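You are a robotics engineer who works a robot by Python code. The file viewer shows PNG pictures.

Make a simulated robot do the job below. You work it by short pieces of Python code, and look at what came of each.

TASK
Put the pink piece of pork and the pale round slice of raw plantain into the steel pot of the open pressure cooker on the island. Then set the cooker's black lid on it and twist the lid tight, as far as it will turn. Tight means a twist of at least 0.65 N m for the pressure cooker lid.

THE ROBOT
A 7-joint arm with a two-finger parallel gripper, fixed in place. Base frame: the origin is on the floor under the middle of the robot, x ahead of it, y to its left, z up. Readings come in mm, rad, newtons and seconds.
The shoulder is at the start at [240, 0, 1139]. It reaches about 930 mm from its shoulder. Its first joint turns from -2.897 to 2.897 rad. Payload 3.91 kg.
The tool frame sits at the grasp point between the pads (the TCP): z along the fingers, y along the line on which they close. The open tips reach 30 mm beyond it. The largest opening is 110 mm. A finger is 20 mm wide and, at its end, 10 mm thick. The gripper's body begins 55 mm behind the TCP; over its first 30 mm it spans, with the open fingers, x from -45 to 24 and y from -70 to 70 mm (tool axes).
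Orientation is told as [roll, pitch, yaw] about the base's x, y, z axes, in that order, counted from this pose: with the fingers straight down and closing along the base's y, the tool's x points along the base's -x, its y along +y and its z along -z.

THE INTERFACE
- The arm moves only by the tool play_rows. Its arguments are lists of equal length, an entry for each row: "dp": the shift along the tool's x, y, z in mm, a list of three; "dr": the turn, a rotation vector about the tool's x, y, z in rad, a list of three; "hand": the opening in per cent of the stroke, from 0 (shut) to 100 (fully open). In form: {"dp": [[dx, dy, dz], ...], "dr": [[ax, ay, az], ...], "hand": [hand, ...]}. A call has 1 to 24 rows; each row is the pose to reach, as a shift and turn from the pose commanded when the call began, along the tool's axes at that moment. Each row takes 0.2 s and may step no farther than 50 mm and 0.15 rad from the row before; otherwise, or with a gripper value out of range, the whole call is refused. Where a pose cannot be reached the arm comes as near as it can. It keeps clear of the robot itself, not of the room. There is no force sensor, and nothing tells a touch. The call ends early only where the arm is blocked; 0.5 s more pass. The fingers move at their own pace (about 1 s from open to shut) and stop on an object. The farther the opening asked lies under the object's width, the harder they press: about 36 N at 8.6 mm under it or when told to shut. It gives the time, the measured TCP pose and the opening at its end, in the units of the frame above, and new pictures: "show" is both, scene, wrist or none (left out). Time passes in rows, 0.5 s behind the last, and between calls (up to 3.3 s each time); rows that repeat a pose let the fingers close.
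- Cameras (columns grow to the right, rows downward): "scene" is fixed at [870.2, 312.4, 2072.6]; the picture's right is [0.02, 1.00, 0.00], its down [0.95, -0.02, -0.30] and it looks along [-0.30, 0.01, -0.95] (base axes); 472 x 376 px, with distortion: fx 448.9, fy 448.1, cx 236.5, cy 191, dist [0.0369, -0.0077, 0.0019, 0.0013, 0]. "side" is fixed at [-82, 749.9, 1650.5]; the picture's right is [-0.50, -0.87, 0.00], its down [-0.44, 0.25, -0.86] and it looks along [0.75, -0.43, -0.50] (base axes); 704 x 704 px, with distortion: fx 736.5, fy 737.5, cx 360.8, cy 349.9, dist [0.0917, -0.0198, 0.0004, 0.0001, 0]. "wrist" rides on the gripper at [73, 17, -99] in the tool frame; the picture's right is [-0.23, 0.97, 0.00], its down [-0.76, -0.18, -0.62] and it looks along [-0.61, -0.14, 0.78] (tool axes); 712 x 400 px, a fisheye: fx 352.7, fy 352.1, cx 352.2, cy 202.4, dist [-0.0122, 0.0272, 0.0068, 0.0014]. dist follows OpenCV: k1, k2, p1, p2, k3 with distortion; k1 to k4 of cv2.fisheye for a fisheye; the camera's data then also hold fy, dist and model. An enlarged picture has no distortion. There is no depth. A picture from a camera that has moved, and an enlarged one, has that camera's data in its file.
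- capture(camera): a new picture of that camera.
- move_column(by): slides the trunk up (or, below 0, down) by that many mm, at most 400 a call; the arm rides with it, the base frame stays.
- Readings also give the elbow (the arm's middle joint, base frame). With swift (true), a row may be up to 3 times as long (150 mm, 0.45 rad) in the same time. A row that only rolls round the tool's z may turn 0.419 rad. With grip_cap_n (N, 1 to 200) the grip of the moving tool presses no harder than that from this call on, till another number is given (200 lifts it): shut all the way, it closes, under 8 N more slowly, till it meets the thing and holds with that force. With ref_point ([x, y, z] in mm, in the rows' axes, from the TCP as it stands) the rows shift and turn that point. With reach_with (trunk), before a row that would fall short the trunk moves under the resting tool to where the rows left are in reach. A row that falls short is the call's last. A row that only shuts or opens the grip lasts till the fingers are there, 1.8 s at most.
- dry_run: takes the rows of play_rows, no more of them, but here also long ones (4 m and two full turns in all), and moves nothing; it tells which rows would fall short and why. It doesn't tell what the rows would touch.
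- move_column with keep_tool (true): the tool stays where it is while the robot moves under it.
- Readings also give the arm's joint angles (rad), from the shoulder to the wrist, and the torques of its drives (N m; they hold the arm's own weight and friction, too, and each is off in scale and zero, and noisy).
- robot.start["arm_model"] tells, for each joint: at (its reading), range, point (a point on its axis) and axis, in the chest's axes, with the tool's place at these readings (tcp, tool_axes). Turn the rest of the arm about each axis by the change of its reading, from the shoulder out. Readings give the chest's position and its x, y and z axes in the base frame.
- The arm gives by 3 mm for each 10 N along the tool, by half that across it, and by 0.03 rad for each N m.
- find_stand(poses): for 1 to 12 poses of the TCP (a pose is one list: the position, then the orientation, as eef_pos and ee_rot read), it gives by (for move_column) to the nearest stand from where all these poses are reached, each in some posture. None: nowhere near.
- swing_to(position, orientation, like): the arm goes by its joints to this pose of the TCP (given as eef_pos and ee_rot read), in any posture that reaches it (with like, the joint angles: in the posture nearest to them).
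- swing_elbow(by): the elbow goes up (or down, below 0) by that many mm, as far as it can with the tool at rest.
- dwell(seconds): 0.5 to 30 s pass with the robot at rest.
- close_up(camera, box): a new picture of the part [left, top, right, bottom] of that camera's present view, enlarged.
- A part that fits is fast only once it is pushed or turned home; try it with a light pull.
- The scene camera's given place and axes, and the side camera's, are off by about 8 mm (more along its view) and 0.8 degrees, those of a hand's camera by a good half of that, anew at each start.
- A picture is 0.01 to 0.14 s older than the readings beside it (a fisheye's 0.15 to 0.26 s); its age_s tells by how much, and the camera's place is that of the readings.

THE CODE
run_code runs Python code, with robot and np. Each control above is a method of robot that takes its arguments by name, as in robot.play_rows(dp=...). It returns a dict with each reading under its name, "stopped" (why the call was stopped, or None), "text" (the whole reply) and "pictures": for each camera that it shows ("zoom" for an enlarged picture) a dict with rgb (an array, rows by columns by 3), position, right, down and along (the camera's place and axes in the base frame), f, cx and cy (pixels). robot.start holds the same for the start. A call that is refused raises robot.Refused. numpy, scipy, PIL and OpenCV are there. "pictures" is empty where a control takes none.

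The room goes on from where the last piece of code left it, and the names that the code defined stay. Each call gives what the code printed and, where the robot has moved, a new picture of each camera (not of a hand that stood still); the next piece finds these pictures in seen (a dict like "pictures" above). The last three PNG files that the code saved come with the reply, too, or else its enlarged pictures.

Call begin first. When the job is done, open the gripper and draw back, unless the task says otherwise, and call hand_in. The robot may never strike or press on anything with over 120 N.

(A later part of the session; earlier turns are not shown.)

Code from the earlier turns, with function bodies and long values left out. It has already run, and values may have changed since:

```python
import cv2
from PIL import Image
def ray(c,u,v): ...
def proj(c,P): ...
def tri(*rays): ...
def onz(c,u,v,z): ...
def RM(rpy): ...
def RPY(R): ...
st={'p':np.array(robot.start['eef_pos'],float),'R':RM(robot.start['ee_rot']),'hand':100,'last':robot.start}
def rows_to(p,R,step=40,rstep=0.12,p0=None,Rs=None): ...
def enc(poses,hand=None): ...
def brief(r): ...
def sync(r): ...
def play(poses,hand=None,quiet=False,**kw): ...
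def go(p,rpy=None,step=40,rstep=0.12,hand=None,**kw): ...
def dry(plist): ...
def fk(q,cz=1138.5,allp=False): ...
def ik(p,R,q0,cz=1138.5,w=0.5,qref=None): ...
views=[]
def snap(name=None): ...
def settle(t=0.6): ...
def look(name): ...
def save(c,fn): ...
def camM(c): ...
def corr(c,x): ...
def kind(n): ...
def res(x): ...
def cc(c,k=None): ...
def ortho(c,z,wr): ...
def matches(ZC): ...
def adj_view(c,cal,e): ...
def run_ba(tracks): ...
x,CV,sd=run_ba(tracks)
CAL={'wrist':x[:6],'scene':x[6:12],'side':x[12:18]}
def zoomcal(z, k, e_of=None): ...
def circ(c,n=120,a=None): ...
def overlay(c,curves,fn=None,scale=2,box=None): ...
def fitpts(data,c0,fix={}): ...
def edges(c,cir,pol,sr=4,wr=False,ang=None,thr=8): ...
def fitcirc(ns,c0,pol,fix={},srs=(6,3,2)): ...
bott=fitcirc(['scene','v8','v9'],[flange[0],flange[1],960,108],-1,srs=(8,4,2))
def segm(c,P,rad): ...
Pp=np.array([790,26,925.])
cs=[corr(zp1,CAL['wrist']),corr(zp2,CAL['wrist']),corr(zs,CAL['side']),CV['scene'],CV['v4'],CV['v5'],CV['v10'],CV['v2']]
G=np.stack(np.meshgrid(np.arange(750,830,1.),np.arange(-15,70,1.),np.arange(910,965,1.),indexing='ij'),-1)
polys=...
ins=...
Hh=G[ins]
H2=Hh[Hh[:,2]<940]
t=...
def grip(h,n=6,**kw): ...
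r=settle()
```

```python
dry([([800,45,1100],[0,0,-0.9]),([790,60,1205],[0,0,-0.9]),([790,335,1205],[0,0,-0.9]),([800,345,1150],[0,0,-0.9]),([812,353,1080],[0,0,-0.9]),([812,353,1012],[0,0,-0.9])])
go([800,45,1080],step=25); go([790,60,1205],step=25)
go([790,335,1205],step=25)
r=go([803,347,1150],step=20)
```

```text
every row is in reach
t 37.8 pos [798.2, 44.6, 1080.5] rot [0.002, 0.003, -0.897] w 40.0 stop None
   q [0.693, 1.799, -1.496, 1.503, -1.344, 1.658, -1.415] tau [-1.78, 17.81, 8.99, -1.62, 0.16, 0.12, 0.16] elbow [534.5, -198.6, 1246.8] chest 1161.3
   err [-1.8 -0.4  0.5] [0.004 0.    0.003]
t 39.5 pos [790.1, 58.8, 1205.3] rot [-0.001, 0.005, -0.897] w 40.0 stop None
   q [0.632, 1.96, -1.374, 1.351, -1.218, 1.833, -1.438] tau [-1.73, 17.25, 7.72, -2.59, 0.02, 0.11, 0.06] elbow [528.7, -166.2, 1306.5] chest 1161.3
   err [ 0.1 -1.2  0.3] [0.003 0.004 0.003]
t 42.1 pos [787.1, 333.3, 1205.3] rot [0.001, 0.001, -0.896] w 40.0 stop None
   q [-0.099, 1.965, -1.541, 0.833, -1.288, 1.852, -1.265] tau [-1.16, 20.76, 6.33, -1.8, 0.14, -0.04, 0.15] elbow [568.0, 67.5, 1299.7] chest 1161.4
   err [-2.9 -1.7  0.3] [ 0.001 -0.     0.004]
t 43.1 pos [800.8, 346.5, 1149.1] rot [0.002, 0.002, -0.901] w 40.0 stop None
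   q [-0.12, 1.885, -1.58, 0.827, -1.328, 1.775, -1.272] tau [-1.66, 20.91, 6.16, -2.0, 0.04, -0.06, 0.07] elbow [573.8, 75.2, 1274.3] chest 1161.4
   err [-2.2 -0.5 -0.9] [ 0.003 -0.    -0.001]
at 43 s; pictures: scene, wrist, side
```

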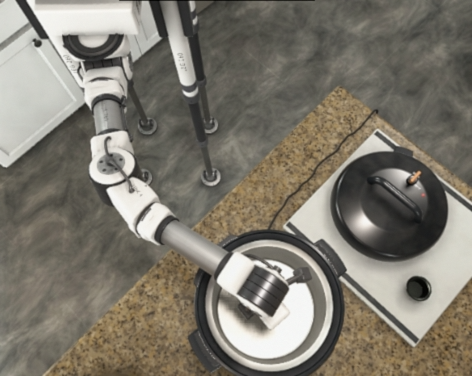

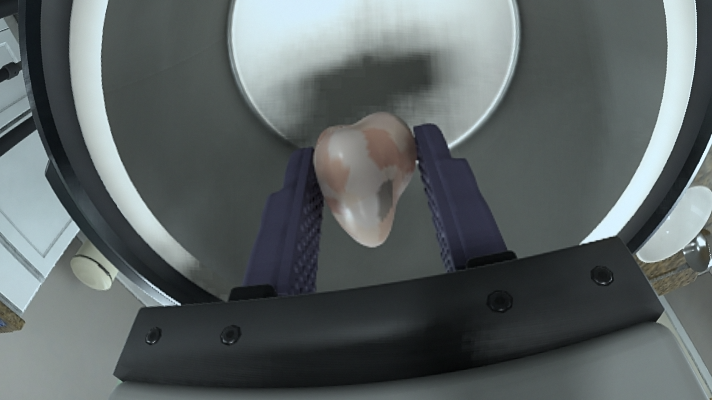

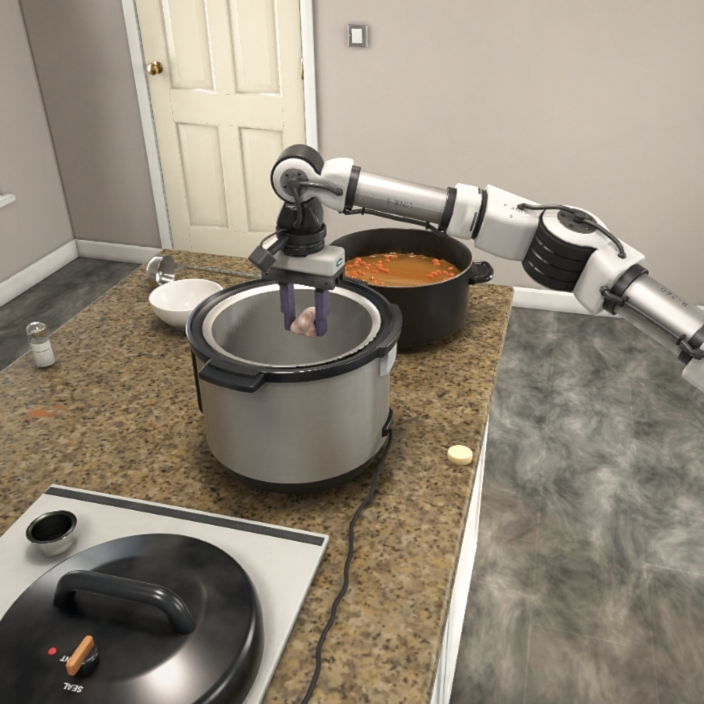

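```python
go([810,351,1090],step=20)
r=go([810,351,1035],step=15)
c=look('in1')
zz=robot.close_up(camera='side',box=[170,180,520,420])
```

```text
t 44.4 pos [809.0, 350.7, 1090.6] rot [0.002, 0.003, -0.897] w 40.0 stop None
   q [-0.105, 1.808, -1.609, 0.876, -1.361, 1.691, -1.253] tau [-0.94, 21.69, 6.75, -1.39, 0.08, 0.07, 0.1] elbow [582.8, 72.8, 1246.2] chest 1161.4
   err [-1.  -0.3  0.6] [0.004 0.    0.003]
t 45.6 pos [806.6, 351.7, 1035.8] rot [0.002, 0.002, -0.898] w 40.0 stop None
   q [-0.075, 1.738, -1.639, 0.949, -1.393, 1.613, -1.22] tau [-1.78, 20.83, 6.97, -1.79, 0.01, -0.07, 0.06] elbow [591.5, 62.4, 1220.2] chest 1161.4
   err [-3.4  0.7  0.8] [ 0.003 -0.     0.002]
in1 [806.9, 352.0, 1035.4] [0.003, 0.0, -0.897] [-3.1  1.   0.4]
at 46 s; pictures: scene, wrist, side, 091_zoom.png
```

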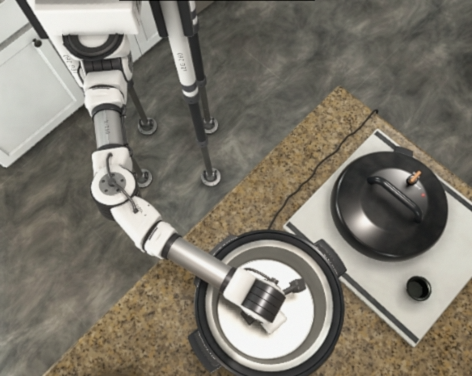

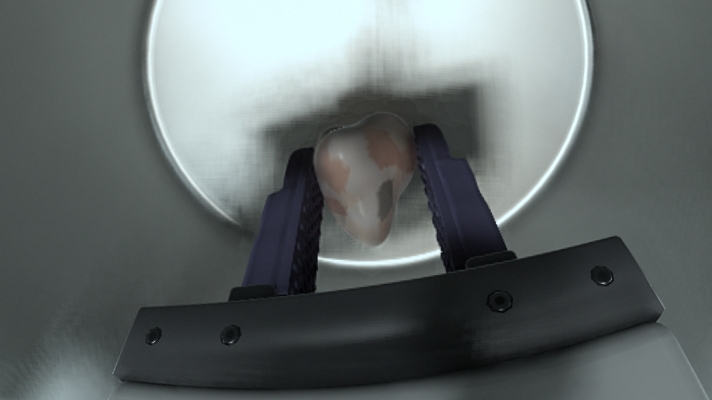

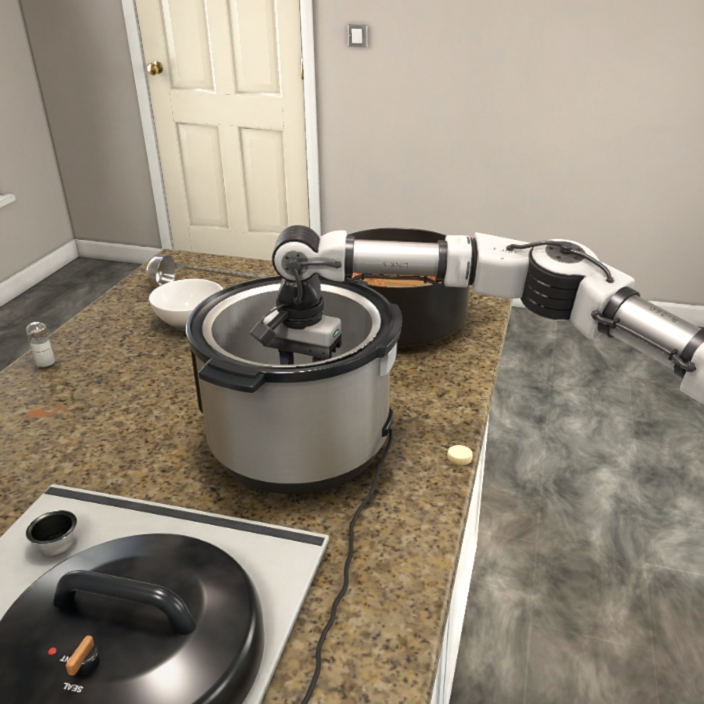

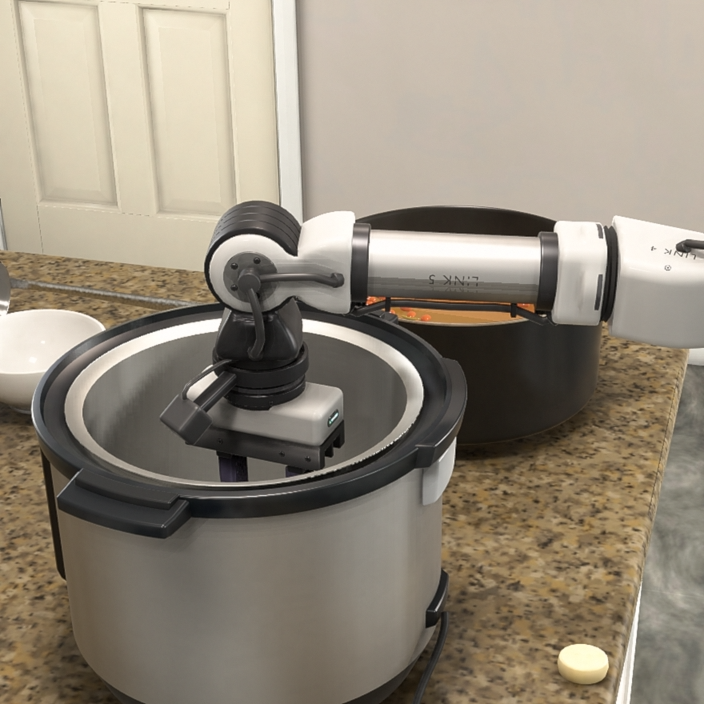

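```python
CV['in1']=corr(views[-1],CAL['wrist'])
bott=fitcirc(['scene','v8','v9','in1'],bott,-1,srs=(6,4,2))
zt=bott[2]+32+0
r=go([810,351,zt],step=6)
r=settle();brief(r)
c=look('in2');save(c,'a.png')
```

```text
[806.9 367.7 981.5 113.2] 0.34 [180, 65, 109, 66]
t 47.2 pos [807.6, 351.1, 1015.0] rot [0.001, 0.0, -0.897] w 40.0 stop None
   q [-0.068, 1.712, -1.653, 0.967, -1.407, 1.583, -1.213] tau [-0.84, 21.64, 7.42, -1.11, 0.08, -0.05, 0.15] elbow [596.6, 61.0, 1210.7] chest 1161.3
   err [-2.4  0.1  1.5] [ 0.001 -0.001  0.003]
t 47.8 pos [809.1, 350.4, 1016.2] rot [0.003, 0.0, -0.897] w 40.0 stop None
   q [-0.068, 1.712, -1.651, 0.967, -1.407, 1.583, -1.213] tau [-1.4, 21.6, 7.27, -1.52, 0.07, 0.02, 0.12] elbow [592.9, 60.6, 1211.1] chest 1161.4
in2 [809.2, 350.4, 1016.2] [0.003, 0.0, -0.897] [-0.8 -0.6  2.7]
at 48 s; pictures: scene, wrist, side, a.png
```

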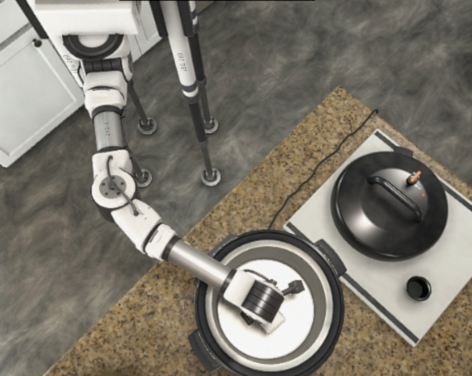

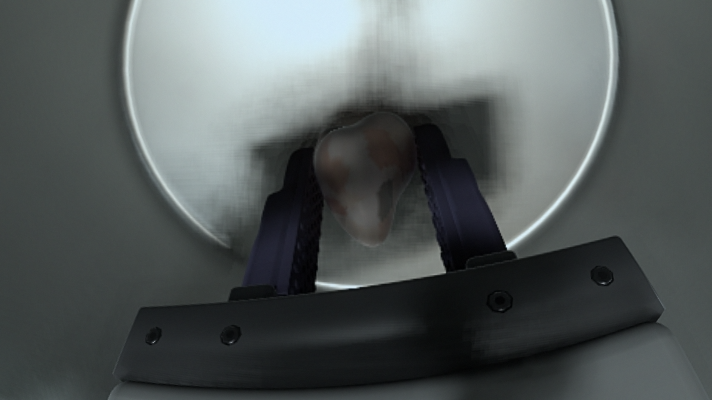

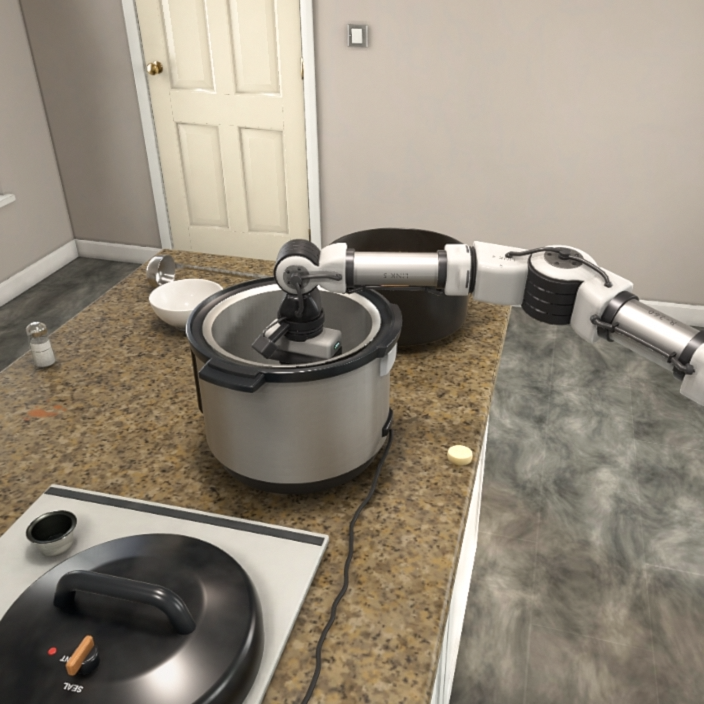

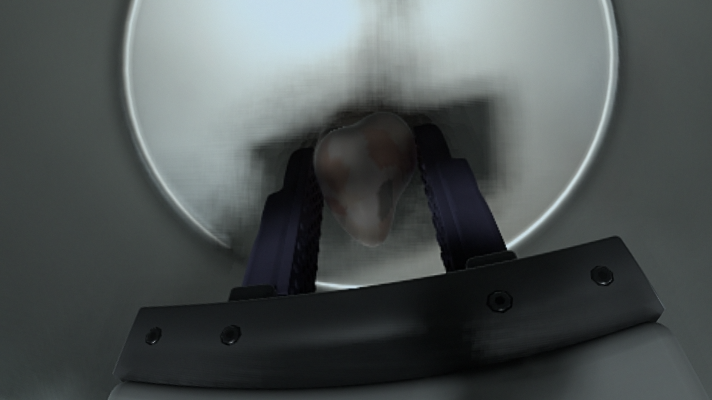

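```python
r=go([810,351,1009.5],step=2)
play([(st['p'],st['R'])]*6,hand=[38,42,48,55,60,60])
c=look('in3');save(c,'a.png')
go([808,350,1100],step=20); go([790,335,1205],step=25)
```

```text
t 49.3 pos [808.0, 351.0, 1009.8] rot [0.003, 0.0, -0.897] w 40.0 stop None
   q [-0.07, 1.707, -1.655, 0.963, -1.41, 1.578, -1.215] tau [-1.65, 20.99, 7.15, -1.6, 0.11, 0.1, 0.09] elbow [593.8, 60.2, 1207.4] chest 1161.4
   err [-2.   0.   0.3] [ 0.002 -0.002  0.003]
t 51.5 pos [807.8, 351.1, 1009.7] rot [0.003, 0.0, -0.897] w 66.0 stop None
   q [-0.07, 1.707, -1.655, 0.963, -1.41, 1.578, -1.215] tau [-1.15, 21.01, 7.16, -1.43, 0.07, 0.02, 0.12] elbow [593.8, 60.2, 1207.4] chest 1161.4
   err [-2.2  0.1  0.2] [ 0.002 -0.002  0.003]
in3 [807.8, 351.1, 1009.7] [0.003, 0.0, -0.897] [-2.2  0.1  0.2]
t 53.6 pos [806.7, 350.1, 1103.1] rot [0.003, 0.0, -0.897] w 66.0 stop None
   q [-0.099, 1.822, -1.6, 0.883, -1.356, 1.707, -1.25] tau [-1.34, 20.61, 6.42, -1.58, 0.04, -0.03, 0.11] elbow [584.3, 71.8, 1250.6] chest 1161.3
   err [-1.3  0.1  3.1] [ 0.002 -0.002  0.003]
t 55.1 pos [788.6, 333.1, 1205.7] rot [0.003, 0.002, -0.897] w 66.0 stop None
   q [-0.103, 1.96, -1.538, 0.82, -1.297, 1.854, -1.274] tau [-1.77, 19.78, 5.74, -2.11, 0.01, 0.08, 0.09] elbow [567.8, 68.4, 1299.1] chest 1161.3
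   err [-1.4 -1.9  0.7] [ 0.003 -0.001  0.003]
at 55 s; pictures: scene, wrist, side, a.png
```

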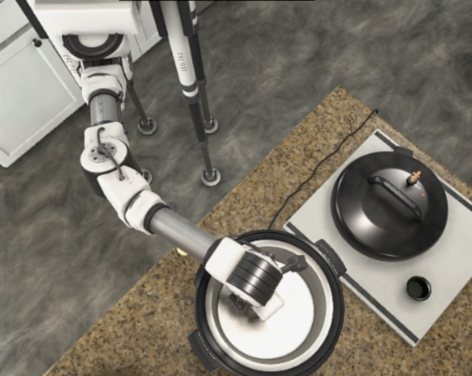

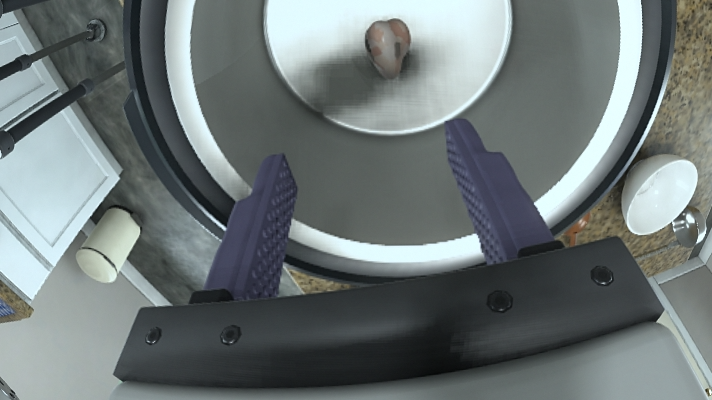

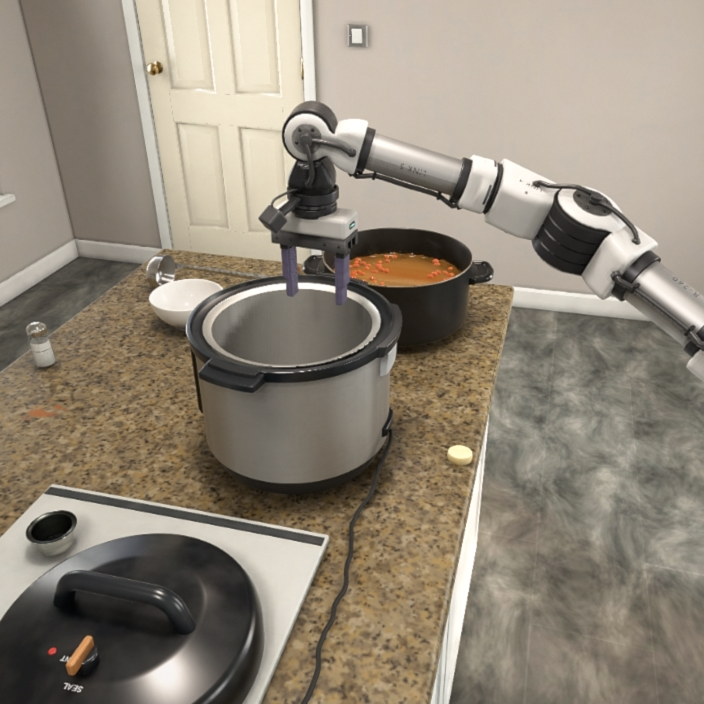

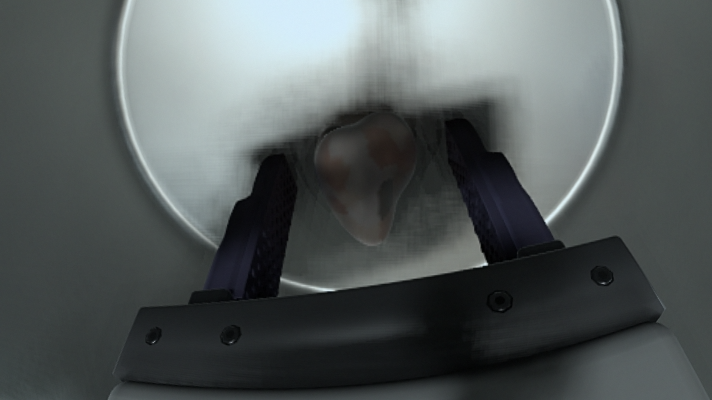

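```python
look('pot1')
dry([([650,160,1205],[0,0,0.3]),([640,152,1100],[0,0,0.75]),([647.8,162.1,942],[0,0,0.75])])
go([645,155,1205],[0,0,0.3])
go([640,152,1100],[0,0,0.75])
go([646,160,990],[0,0,0.75],step=25)
c=look('pl1'); c=corr(c,CAL['wrist']); CV['pl1']=c
cp=fitcirc(['pl1','v3','v4','v5','scene','side'],[647.8,162.1,920,18],-1,srs=(4,3))
overlay(c,[circ(cp,40)],'a.png',3,[250,60,500,260]);
```

```text
pot1 [788.6, 333.1, 1205.4] [0.003, 0.0, -0.897] [-1.4 -1.9  0.4]
every row is in reach
t 58.1 pos [642.6, 153.9, 1205.5] rot [0.002, -0.004, 0.306] w 66.0 stop None
   q [0.62, 1.89, -1.148, 1.82, -1.14, 1.869, -2.108] tau [-1.27, 13.39, 7.67, -2.96, 0.14, 0.11, 0.08] elbow [533.3, -167.3, 1288.9] chest 1163.4
   err [-2.4 -1.1  0.5] [ 0.003 -0.003  0.006]
t 59.3 pos [640.3, 152.0, 1103.1] rot [0.003, -0.001, 0.749] w 66.0 stop None
   q [0.66, 1.761, -1.304, 1.988, -1.285, 1.73, -2.517] tau [-1.61, 13.32, 7.99, -2.31, -0.02, 0.05, 0.08] elbow [537.4, -187.7, 1239.6] chest 1163.4
   err [0.3 0.  3.1] [ 0.003  0.001 -0.001]
t 60.8 pos [644.8, 158.0, 990.9] rot [0.002, 0.0, 0.748] w 66.0 stop None
   q [0.651, 1.63, -1.515, 2.039, -1.491, 1.592, -2.499] tau [-1.61, 13.93, 8.48, -0.71, -0.03, -0.03, 0.17] elbow [548.2, -190.6, 1188.0] chest 1163.4
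   err [-1.2 -2.   0.9] [ 0.001  0.001 -0.002]
pl1 [644.9, 158.3, 990.8] [0.002, 0.0, 0.748] [-1.1 -1.7  0.8]
[648.2 162.3 923.7  18. ] 0.49 [140, 158, 174, 173, 180, 175]
at 61 s; pictures: scene, wrist, side, a.png
```

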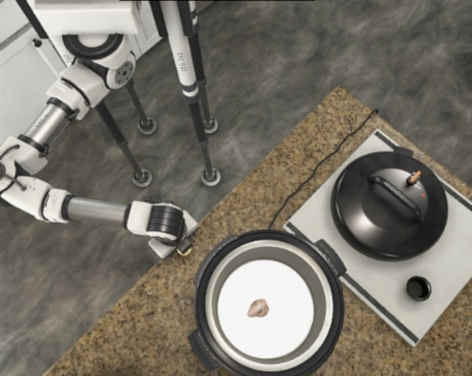

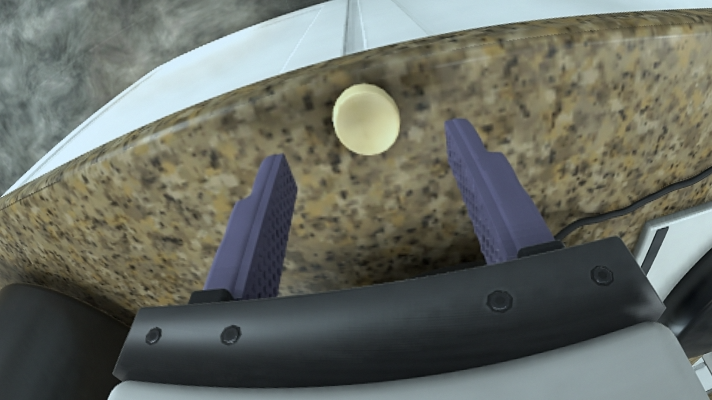

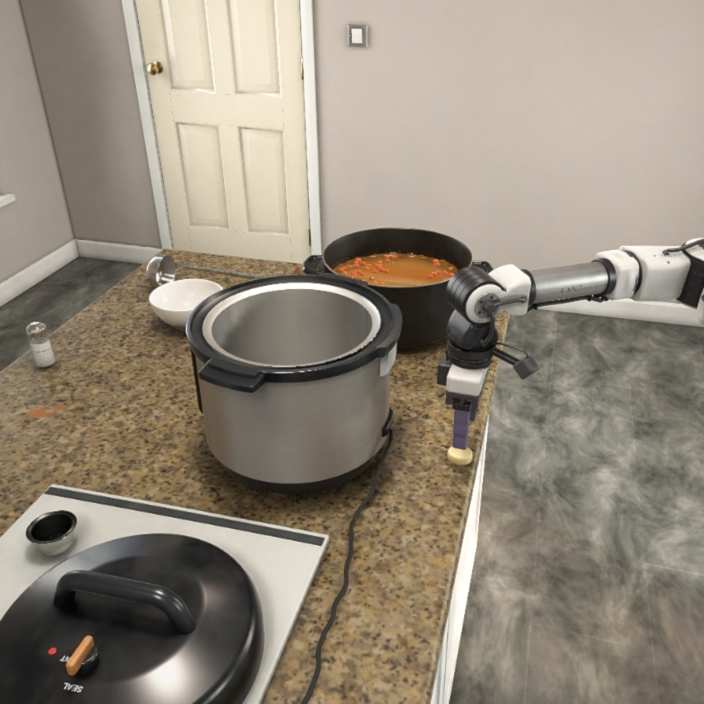

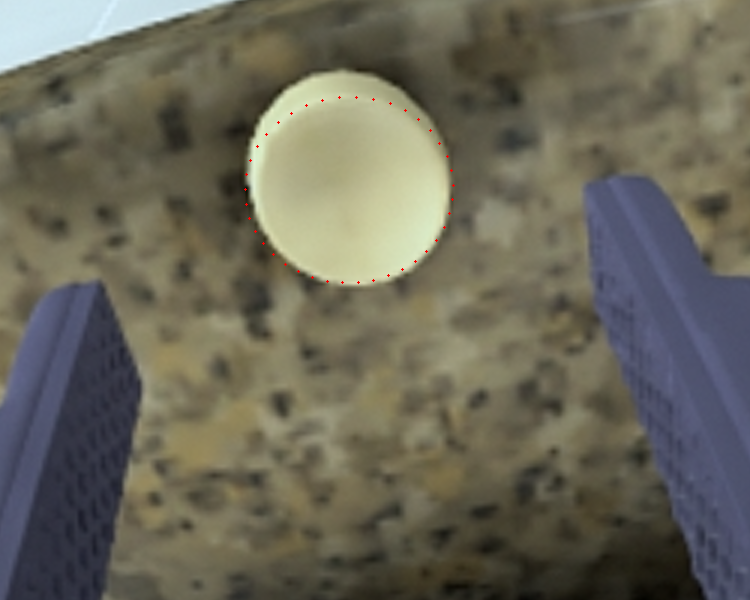

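```python
go([649,163.3,960],step=12)
r=go([649,163.3,942],step=6)
play([(st['p'],st['R'])]*6,hand=[54,48,43,38,34,30],grip_cap_n=12)
grip(0,3,grip_cap_n=12)
go([651,165,965],step=8)
r=settle();brief(r)
zz=robot.close_up(camera='side',box=[400,360,520,480])
```

```text
t 62.3 pos [646.3, 161.8, 960.0] rot [0.002, 0.0, 0.748] w 66.0 stop None
   q [0.637, 1.595, -1.576, 2.03, -1.55, 1.553, -2.498] tau [-1.32, 14.11, 8.53, -0.18, 0.04, 0.0, 0.16] elbow [550.0, -186.3, 1169.1] chest 1163.4
   err [-2.7 -1.5  0. ] [ 0.001  0.001 -0.002]
t 63.2 pos [646.8, 163.4, 942.7] rot [0.002, 0.0, 0.748] w 66.0 stop None
   q [0.637, 1.574, -1.611, 2.033, -1.583, 1.531, -2.494] tau [-1.0, 14.24, 8.64, 0.01, 0.01, 0.02, 0.16] elbow [550.5, -185.5, 1162.5] chest 1163.3
   err [-2.2  0.1  0.7] [ 0.001  0.001 -0.002]
t 66.0 pos [646.8, 163.4, 942.8] rot [0.002, 0.0, 0.748] w 33.9 stop None
   q [0.637, 1.574, -1.611, 2.033, -1.583, 1.531, -2.494] tau [-1.28, 14.1, 8.42, -0.29, 0.03, 0.04, 0.11] elbow [550.5, -185.5, 1162.5] chest 1163.4
   err [-2.2  0.1  0.8] [ 0.001  0.001 -0.002]
t 67.5 pos [646.8, 163.4, 942.9] rot [0.002, 0.0, 0.748] w 26.9 stop None
   q [0.637, 1.574, -1.611, 2.033, -1.583, 1.531, -2.494] tau [-1.3, 14.11, 8.52, -0.26, 0.09, 0.06, 0.12] elbow [550.5, -185.5, 1162.5] chest 1163.4
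   err [-2.2  0.1  0.9] [ 0.001  0.001 -0.002]
t 69.3 pos [649.3, 163.8, 966.6] rot [0.001, -0.002, 0.748] w 29.3 stop None
   q [0.634, 1.604, -1.569, 2.028, -1.539, 1.555, -2.496] tau [-1.45, 14.0, 8.5, -0.78, 0.08, 0.02, 0.08] elbow [551.3, -182.2, 1173.6] chest 1163.4
   err [-1.7 -1.2  1.6] [ 0.002 -0.001 -0.002]
t 69.9 pos [649.2, 163.8, 966.5] rot [0.001, -0.002, 0.748] w 26.9 stop None
   q [0.634, 1.604, -1.569, 2.028, -1.539, 1.555, -2.496] tau [-1.29, 14.13, 8.61, -0.29, 0.05, 0.06, 0.14] elbow [551.3, -182.2, 1173.6] chest 1163.4
at 70 s; pictures: scene, wrist, side, 120_zoom.png
```

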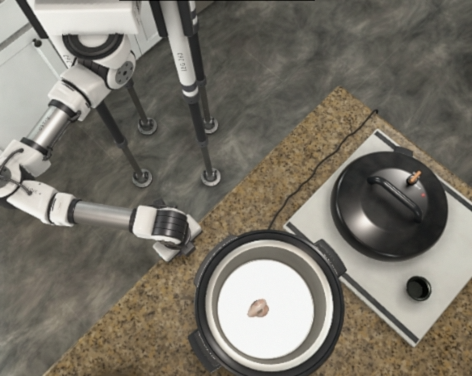

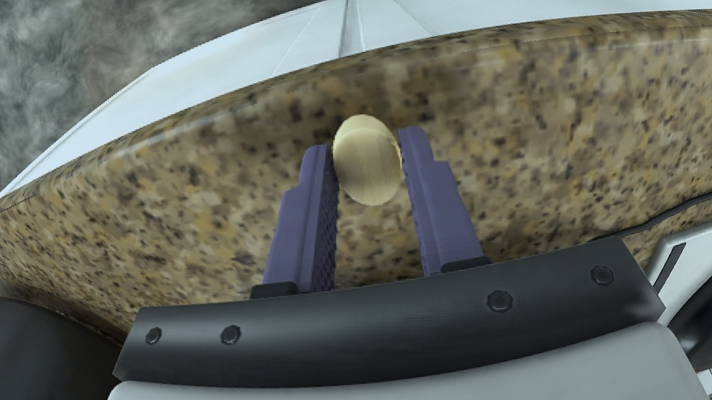

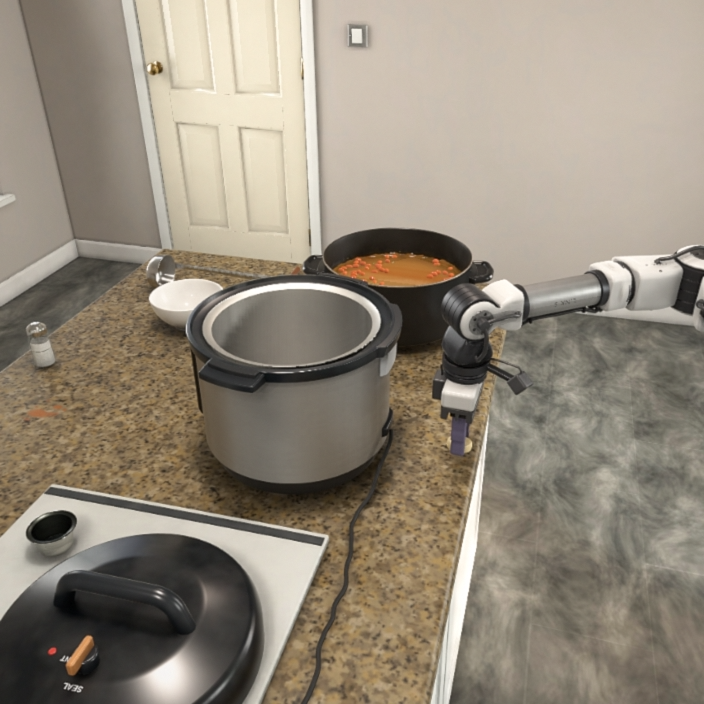

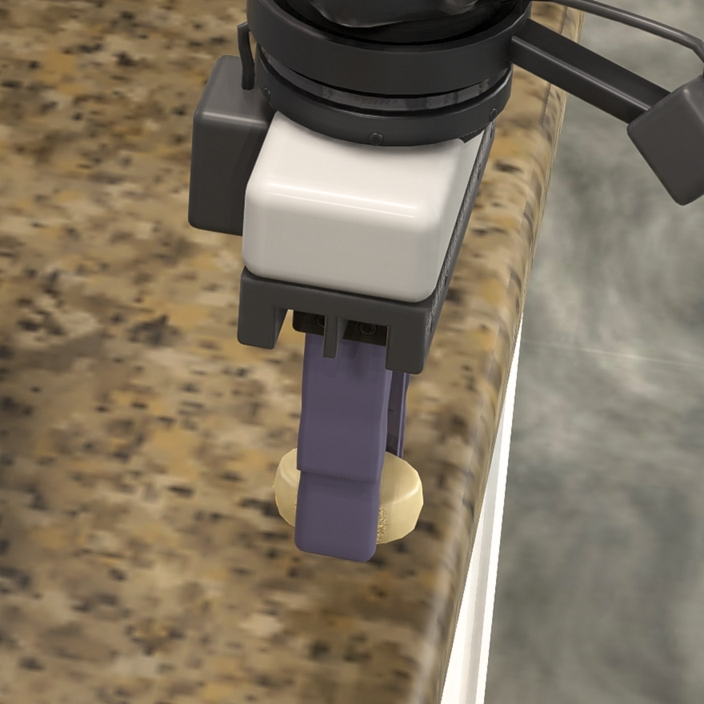

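```python
go([651,165,946],step=10)
r=grip(0,4,grip_cap_n=4)
r=settle();brief(r)
go([651,165,965],step=8)
r=settle();brief(r)
zz=robot.close_up(camera='wrist',box=[290,90,440,240])
```

```text
t 70.8 pos [650.0, 163.6, 947.0] rot [0.002, 0.0, 0.748] w 24.8 stop None
   q [0.63, 1.581, -1.606, 2.023, -1.574, 1.531, -2.498] tau [-0.89, 13.95, 8.65, -0.37, 0.12, 0.01, 0.09] elbow [552.3, -181.8, 1164.9] chest 1163.4
   err [-1.  -1.4  1. ] [ 0.001  0.001 -0.002]
t 71.8 pos [649.9, 163.6, 946.9] rot [0.002, -0.002, 0.748] w 25.5 stop None
   q [0.63, 1.581, -1.607, 2.023, -1.574, 1.531, -2.498] tau [-1.26, 14.21, 8.57, -0.27, 0.07, 0.06, 0.13] elbow [552.3, -181.8, 1164.9] chest 1163.4
   err [-1.1 -1.4  0.9] [ 0.003 -0.    -0.002]
t 72.4 pos [649.9, 163.6, 947.0] rot [0.002, -0.002, 0.748] w 25.5 stop None
   q [0.63, 1.581, -1.607, 2.023, -1.574, 1.531, -2.498] tau [-1.26, 14.24, 8.63, -0.26, 0.06, 0.05, 0.11] elbow [552.3, -181.8, 1164.9] chest 1163.4
t 73.4 pos [650.3, 164.9, 967.1] rot [0.002, -0.002, 0.748] w 25.5 stop None
   q [0.632, 1.607, -1.569, 2.025, -1.536, 1.553, -2.499] tau [-1.4, 14.24, 8.65, -0.82, 0.11, 0.07, 0.08] elbow [549.1, -184.4, 1177.1] chest 1163.4
   err [-0.7 -0.1  2.1] [ 0.003 -0.    -0.002]
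t 74.0 pos [650.4, 165.0, 967.0] rot [0.002, -0.002, 0.748] w 25.5 stop None
   q [0.632, 1.607, -1.569, 2.023, -1.536, 1.553, -2.499] tau [-1.27, 13.9, 8.64, -0.48, 0.07, 0.04, 0.12] elbow [549.1, -184.4, 1177.1] chest 1163.4
at 74 s; pictures: scene, wrist, side, 127_zoom.png
```

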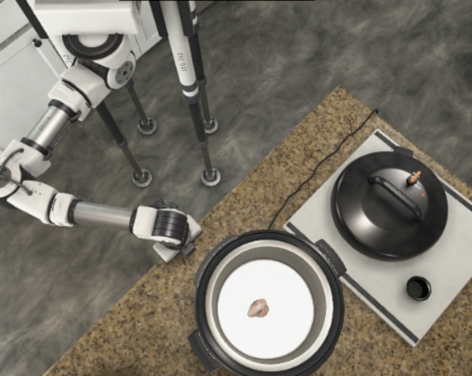

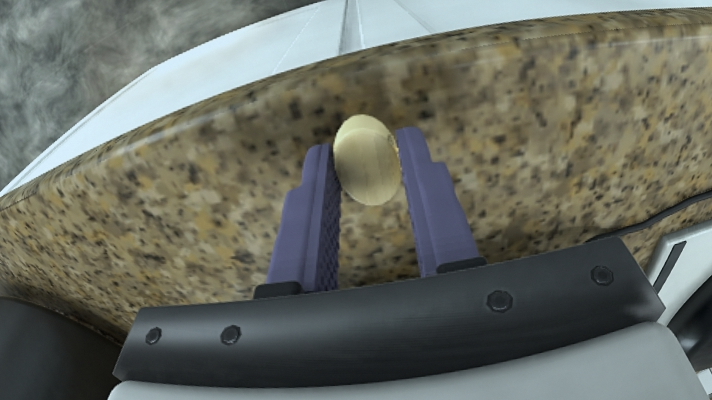

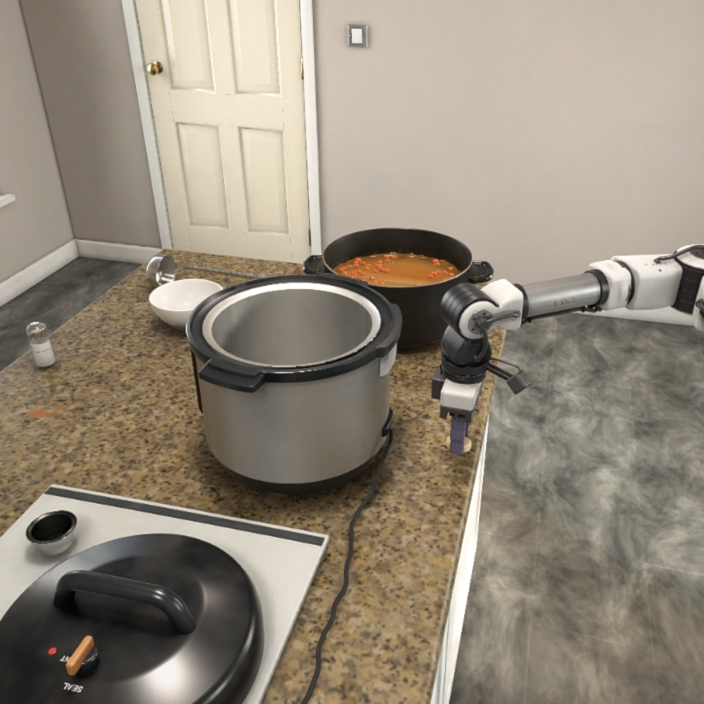

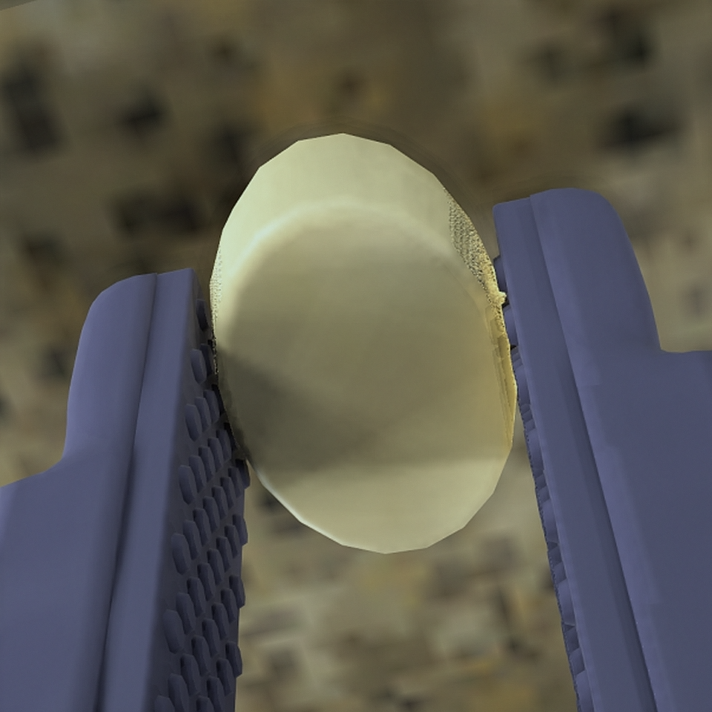

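```python
go([651,165,1100],step=25); go([660,175,1205],step=25)
go([780,345,1205],[0,0,0.3],step=25)
def spin(p,y0,y1,rs=0.2):
    n=int(np.ceil(abs(y1-y0)/rs));p0=st['p'].copy()
    return [(p0+(np.array(p,float)-p0)*i/n,RM([0,0,y0+(y1-y0)*i/n])) for i in range(1,n+1)]
dry([([778,355,1205],[0,0,-1.2]),([778,365,1205],[0,0,-2.7]),([778,375,1205],[0,0,-4.19]),([786,392,1120],[0,0,-4.19]),([788,396,1010],[0,0,-4.19])])
```

```text
t 75.7 pos [650.4, 165.3, 1099.7] rot [0.002, -0.002, 0.748] w 25.5 stop None
   q [0.62, 1.772, -1.326, 1.941, -1.292, 1.716, -2.524] tau [-1.36, 13.94, 8.13, -1.82, 0.06, 0.04, 0.16] elbow [546.7, -176.3, 1243.3] chest 1163.3
   err [-0.6  0.3 -0.3] [ 0.003 -0.    -0.002]
t 77.2 pos [657.8, 174.4, 1205.9] rot [0.002, 0.0, 0.748] w 25.5 stop None
   q [0.552, 1.906, -1.189, 1.747, -1.154, 1.862, -2.567] tau [-1.04, 13.82, 7.72, -2.44, -0.02, -0.05, 0.13] elbow [545.3, -147.8, 1295.9] chest 1163.3
   err [-2.2 -0.6  0.9] [ 0.001  0.001 -0.002]
t 79.5 pos [778.7, 344.3, 1206.5] rot [-0.002, -0.002, 0.304] w 25.5 stop None
   q [-0.117, 1.948, -1.501, 0.84, -1.328, 1.869, -2.438] tau [-1.01, 20.69, 6.26, -1.58, 0.06, -0.02, 0.16] elbow [568.3, 73.4, 1298.5] chest 1163.4
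   err [-1.3 -0.7  1.5] [-0.001 -0.003  0.004]
would fall short: row 3, 4, 5 (row 3: joint 6, 7 at its end (1 is at the shoulder); short by 4.0 mm and 1.222 rad; another posture of the arm reaches the last pose; with reach_with the robot looks for a place from which the rows are in reach)
at 80 s; pictures: scene, wrist, side
```

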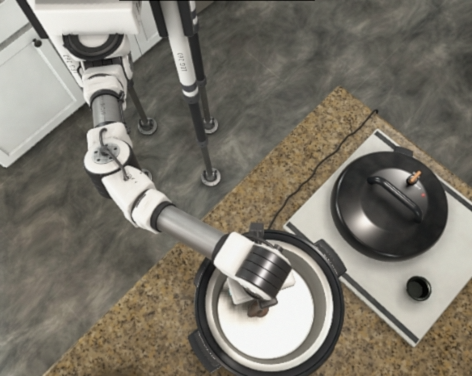

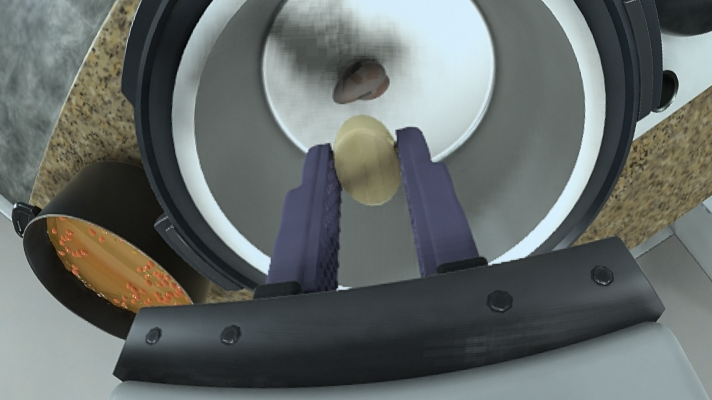

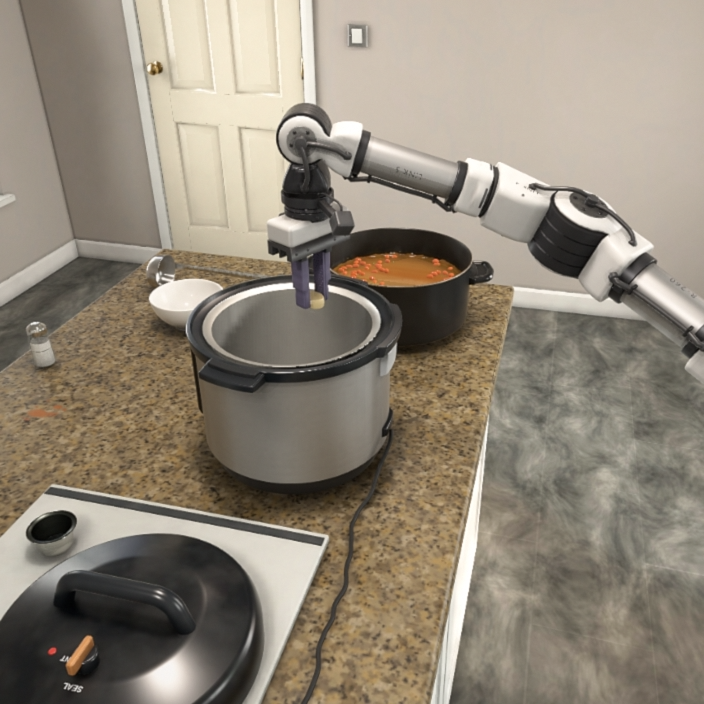

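```python
play(spin([778,360,1200],0.3,-2.0,0.14))
dry([([778,370,1200],[0,0,-3.1]),([778,375,1200],[0,0,-4.19]),([786,392,1120],[0,0,-4.19]),([788,396,1010],[0,0,-4.19])])
play(spin([778,375,1200],-2.0,-4.19,0.14))
go([787,394,1110],step=20)
```

```text
t 83.3 pos [776.6, 359.2, 1201.3] rot [0.002, 0.007, -1.999] w 25.5 stop None
   q [-0.152, 1.99, -1.628, 0.815, -1.222, 1.808, -0.145] tau [-0.89, 20.7, 5.88, -2.27, 0.08, -0.05, 0.07] elbow [560.3, 85.0, 1306.6] chest 1163.4
   err [-1.4 -0.8  1.3] [ 0.006 -0.005  0.001]
every row is in reach
t 86.9 pos [777.6, 374.4, 1201.3] rot [-0.005, -0.004, 2.098] w 25.5 stop None
   q [-0.229, 2.047, -1.827, 0.733, -1.066, 1.756, 1.993] tau [-1.52, 20.2, 5.16, -3.56, 0.03, 0.1, 0.07] elbow [547.9, 106.2, 1320.6] chest 1164.2
   err [-0.4 -0.6  1.3] [ 0.006 -0.002  0.005]
t 88.5 pos [784.3, 395.2, 1111.0] rot [-0.002, -0.001, 2.096] w 25.5 stop None
   q [-0.229, 1.934, -1.862, 0.81, -1.11, 1.618, 2.044] tau [-0.88, 21.51, 5.81, -3.09, 0.02, -0.01, 0.14] elbow [564.6, 109.3, 1281.5] chest 1164.3
   err [-2.7  1.2  1. ] [ 0.002 -0.001  0.003]
at 88 s; pictures: scene, wrist, side
```

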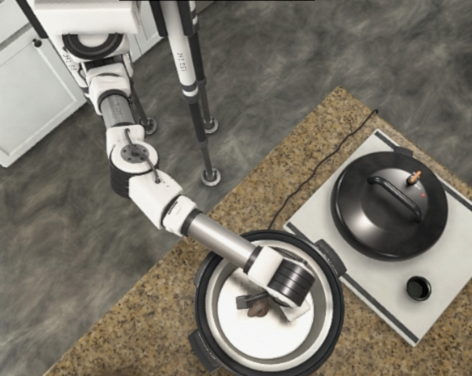

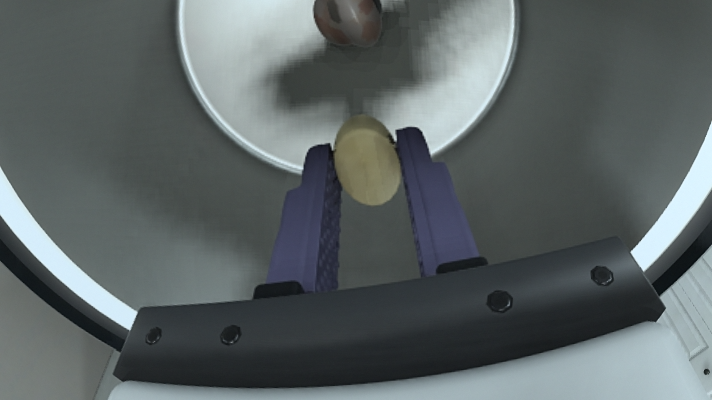

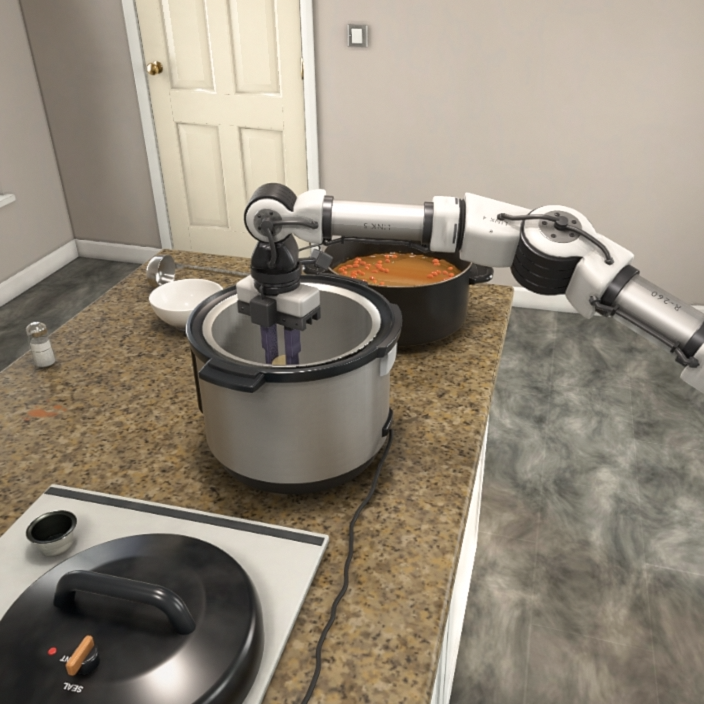

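```python
go([790,394,1030],step=15)
r=go([790,394,1011],step=5)
play([(st['p'],st['R'])]*6,hand=[30,36,42,48,50,50])
c=look('in4');save(c,'a.png')
go([789,393,1100],step=20); go([778,375,1200],step=25)
```

```text
t 90.0 pos [787.3, 394.3, 1029.5] rot [-0.002, -0.001, 2.096] w 25.5 stop None
   q [-0.195, 1.841, -1.899, 0.902, -1.154, 1.492, 2.084] tau [-0.92, 21.76, 6.28, -3.0, 0.02, 0.0, 0.14] elbow [578.4, 99.1, 1248.3] chest 1164.2
   err [-2.7  0.3 -0.5] [ 0.002 -0.001  0.003]
t 91.2 pos [788.0, 394.1, 1011.6] rot [-0.002, -0.001, 2.096] w 25.5 stop None
   q [-0.192, 1.819, -1.909, 0.915, -1.166, 1.463, 2.089] tau [-1.17, 21.29, 6.27, -2.91, -0.01, -0.02, 0.14] elbow [577.3, 101.7, 1240.3] chest 1164.2
   err [-2.   0.1  0.6] [ 0.002 -0.001  0.003]
t 94.1 pos [787.9, 394.0, 1011.6] rot [-0.002, -0.001, 2.096] w 55.1 stop None
   q [-0.192, 1.819, -1.909, 0.915, -1.166, 1.463, 2.089] tau [-1.3, 21.34, 6.19, -3.12, 0.03, 0.05, 0.12] elbow [577.3, 101.7, 1240.3] chest 1164.2
   err [-2.1  0.   0.6] [ 0.002 -0.001  0.003]
in4 [787.9, 394.0, 1011.6] [-0.002, -0.001, 2.096] [-2.1  0.   0.6]
t 96.6 pos [788.1, 392.4, 1100.5] rot [-0.002, -0.002, 2.096] w 54.1 stop None
   q [-0.215, 1.922, -1.859, 0.829, -1.121, 1.602, 2.049] tau [-1.75, 20.86, 5.62, -3.48, -0.03, -0.01, 0.06] elbow [567.6, 105.7, 1277.1] chest 1164.3
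   err [-0.9 -0.6  0.5] [ 0.003 -0.001  0.003]
t 98.3 pos [775.7, 373.2, 1201.2] rot [-0.006, -0.004, 2.096] w 54.1 stop None
   q [-0.223, 2.042, -1.81, 0.742, -1.079, 1.759, 2.002] tau [-1.14, 20.69, 5.34, -3.37, 0.05, 0.01, 0.14] elbow [551.1, 103.8, 1316.8] chest 1164.3
   err [-2.3 -1.8  1.2] [ 0.006 -0.003  0.003]
at 98 s; pictures: scene, wrist, side, a.png
```

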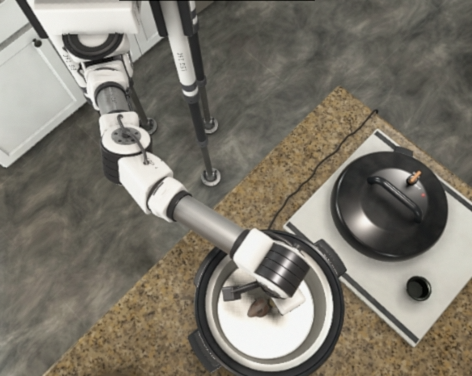

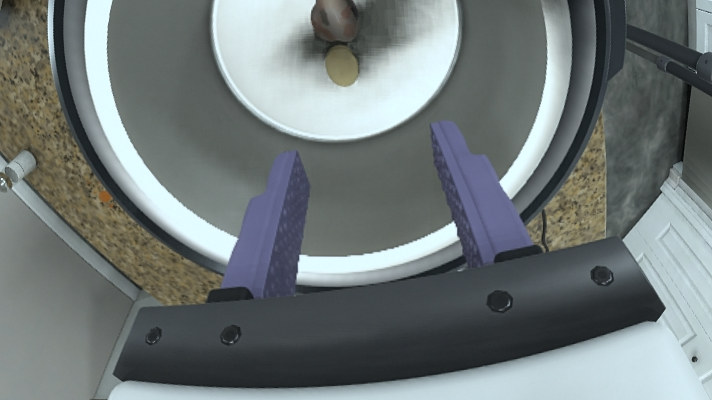

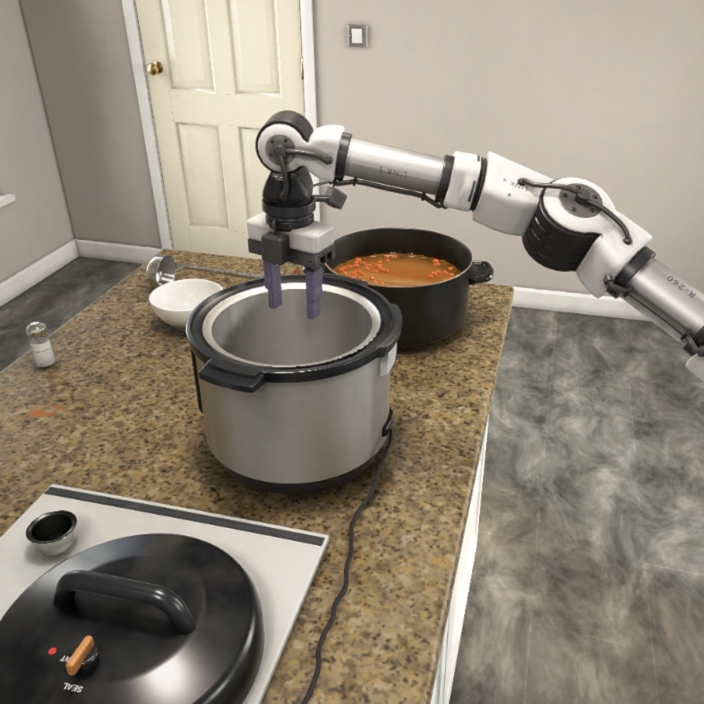

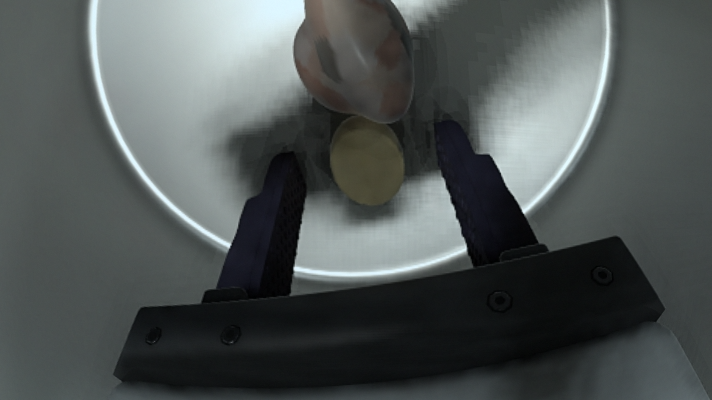

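```python
look('pot2')
play(spin([778,365,1215],-4.19,-2.5,0.14),hand=100,grip_cap_n=200)
look('pot3')
za=robot.close_up(camera='wrist',box=[20,0,692,330])['pictures']['zoom']
play(spin([760,345,1225],-2.5,0.0,0.14))
look('pot4')
zb=robot.close_up(camera='wrist',box=[20,0,692,330])['pictures']['zoom']
zc=robot.close_up(camera='side',box=[300,290,420,410])['pictures']['zoom']
```

```text
pot2 [776.0, 373.3, 1201.0] [-0.006, -0.004, 2.096] [-2.  -1.7  1. ]
t 101.9 pos [775.0, 363.4, 1216.2] rot [-0.006, 0.001, -2.496] w 110.1 stop None
   q [-0.201, 2.012, -1.662, 0.735, -1.199, 1.833, 0.319] tau [-0.99, 20.74, 5.58, -2.18, 0.0, 0.07, 0.1] elbow [554.5, 100.7, 1312.3] chest 1164.2
   err [-3.  -1.6  1.2] [0.005 0.003 0.004]
pot3 [775.0, 363.5, 1216.3] [-0.006, 0.003, -2.498] [-3.  -1.5  1.3]
t 106.4 pos [758.7, 343.9, 1224.7] rot [0.004, 0.003, 0.003] w 110.1 stop None
   q [-0.087, 1.965, -1.452, 0.915, -1.311, 1.897, -2.075] tau [-1.44, 19.37, 6.36, -1.67, 0.11, 0.0, 0.18] elbow [563.8, 63.7, 1307.1] chest 1164.2
   err [-1.3 -1.1 -0.3] [0.004 0.003 0.003]
pot4 [758.6, 344.2, 1224.7] [0.004, 0.003, 0.001] [-1.4 -0.8 -0.3]
at 107 s; pictures: scene, wrist, side, 152_zoom.png, 156_zoom.png, 157_zoom.png
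```

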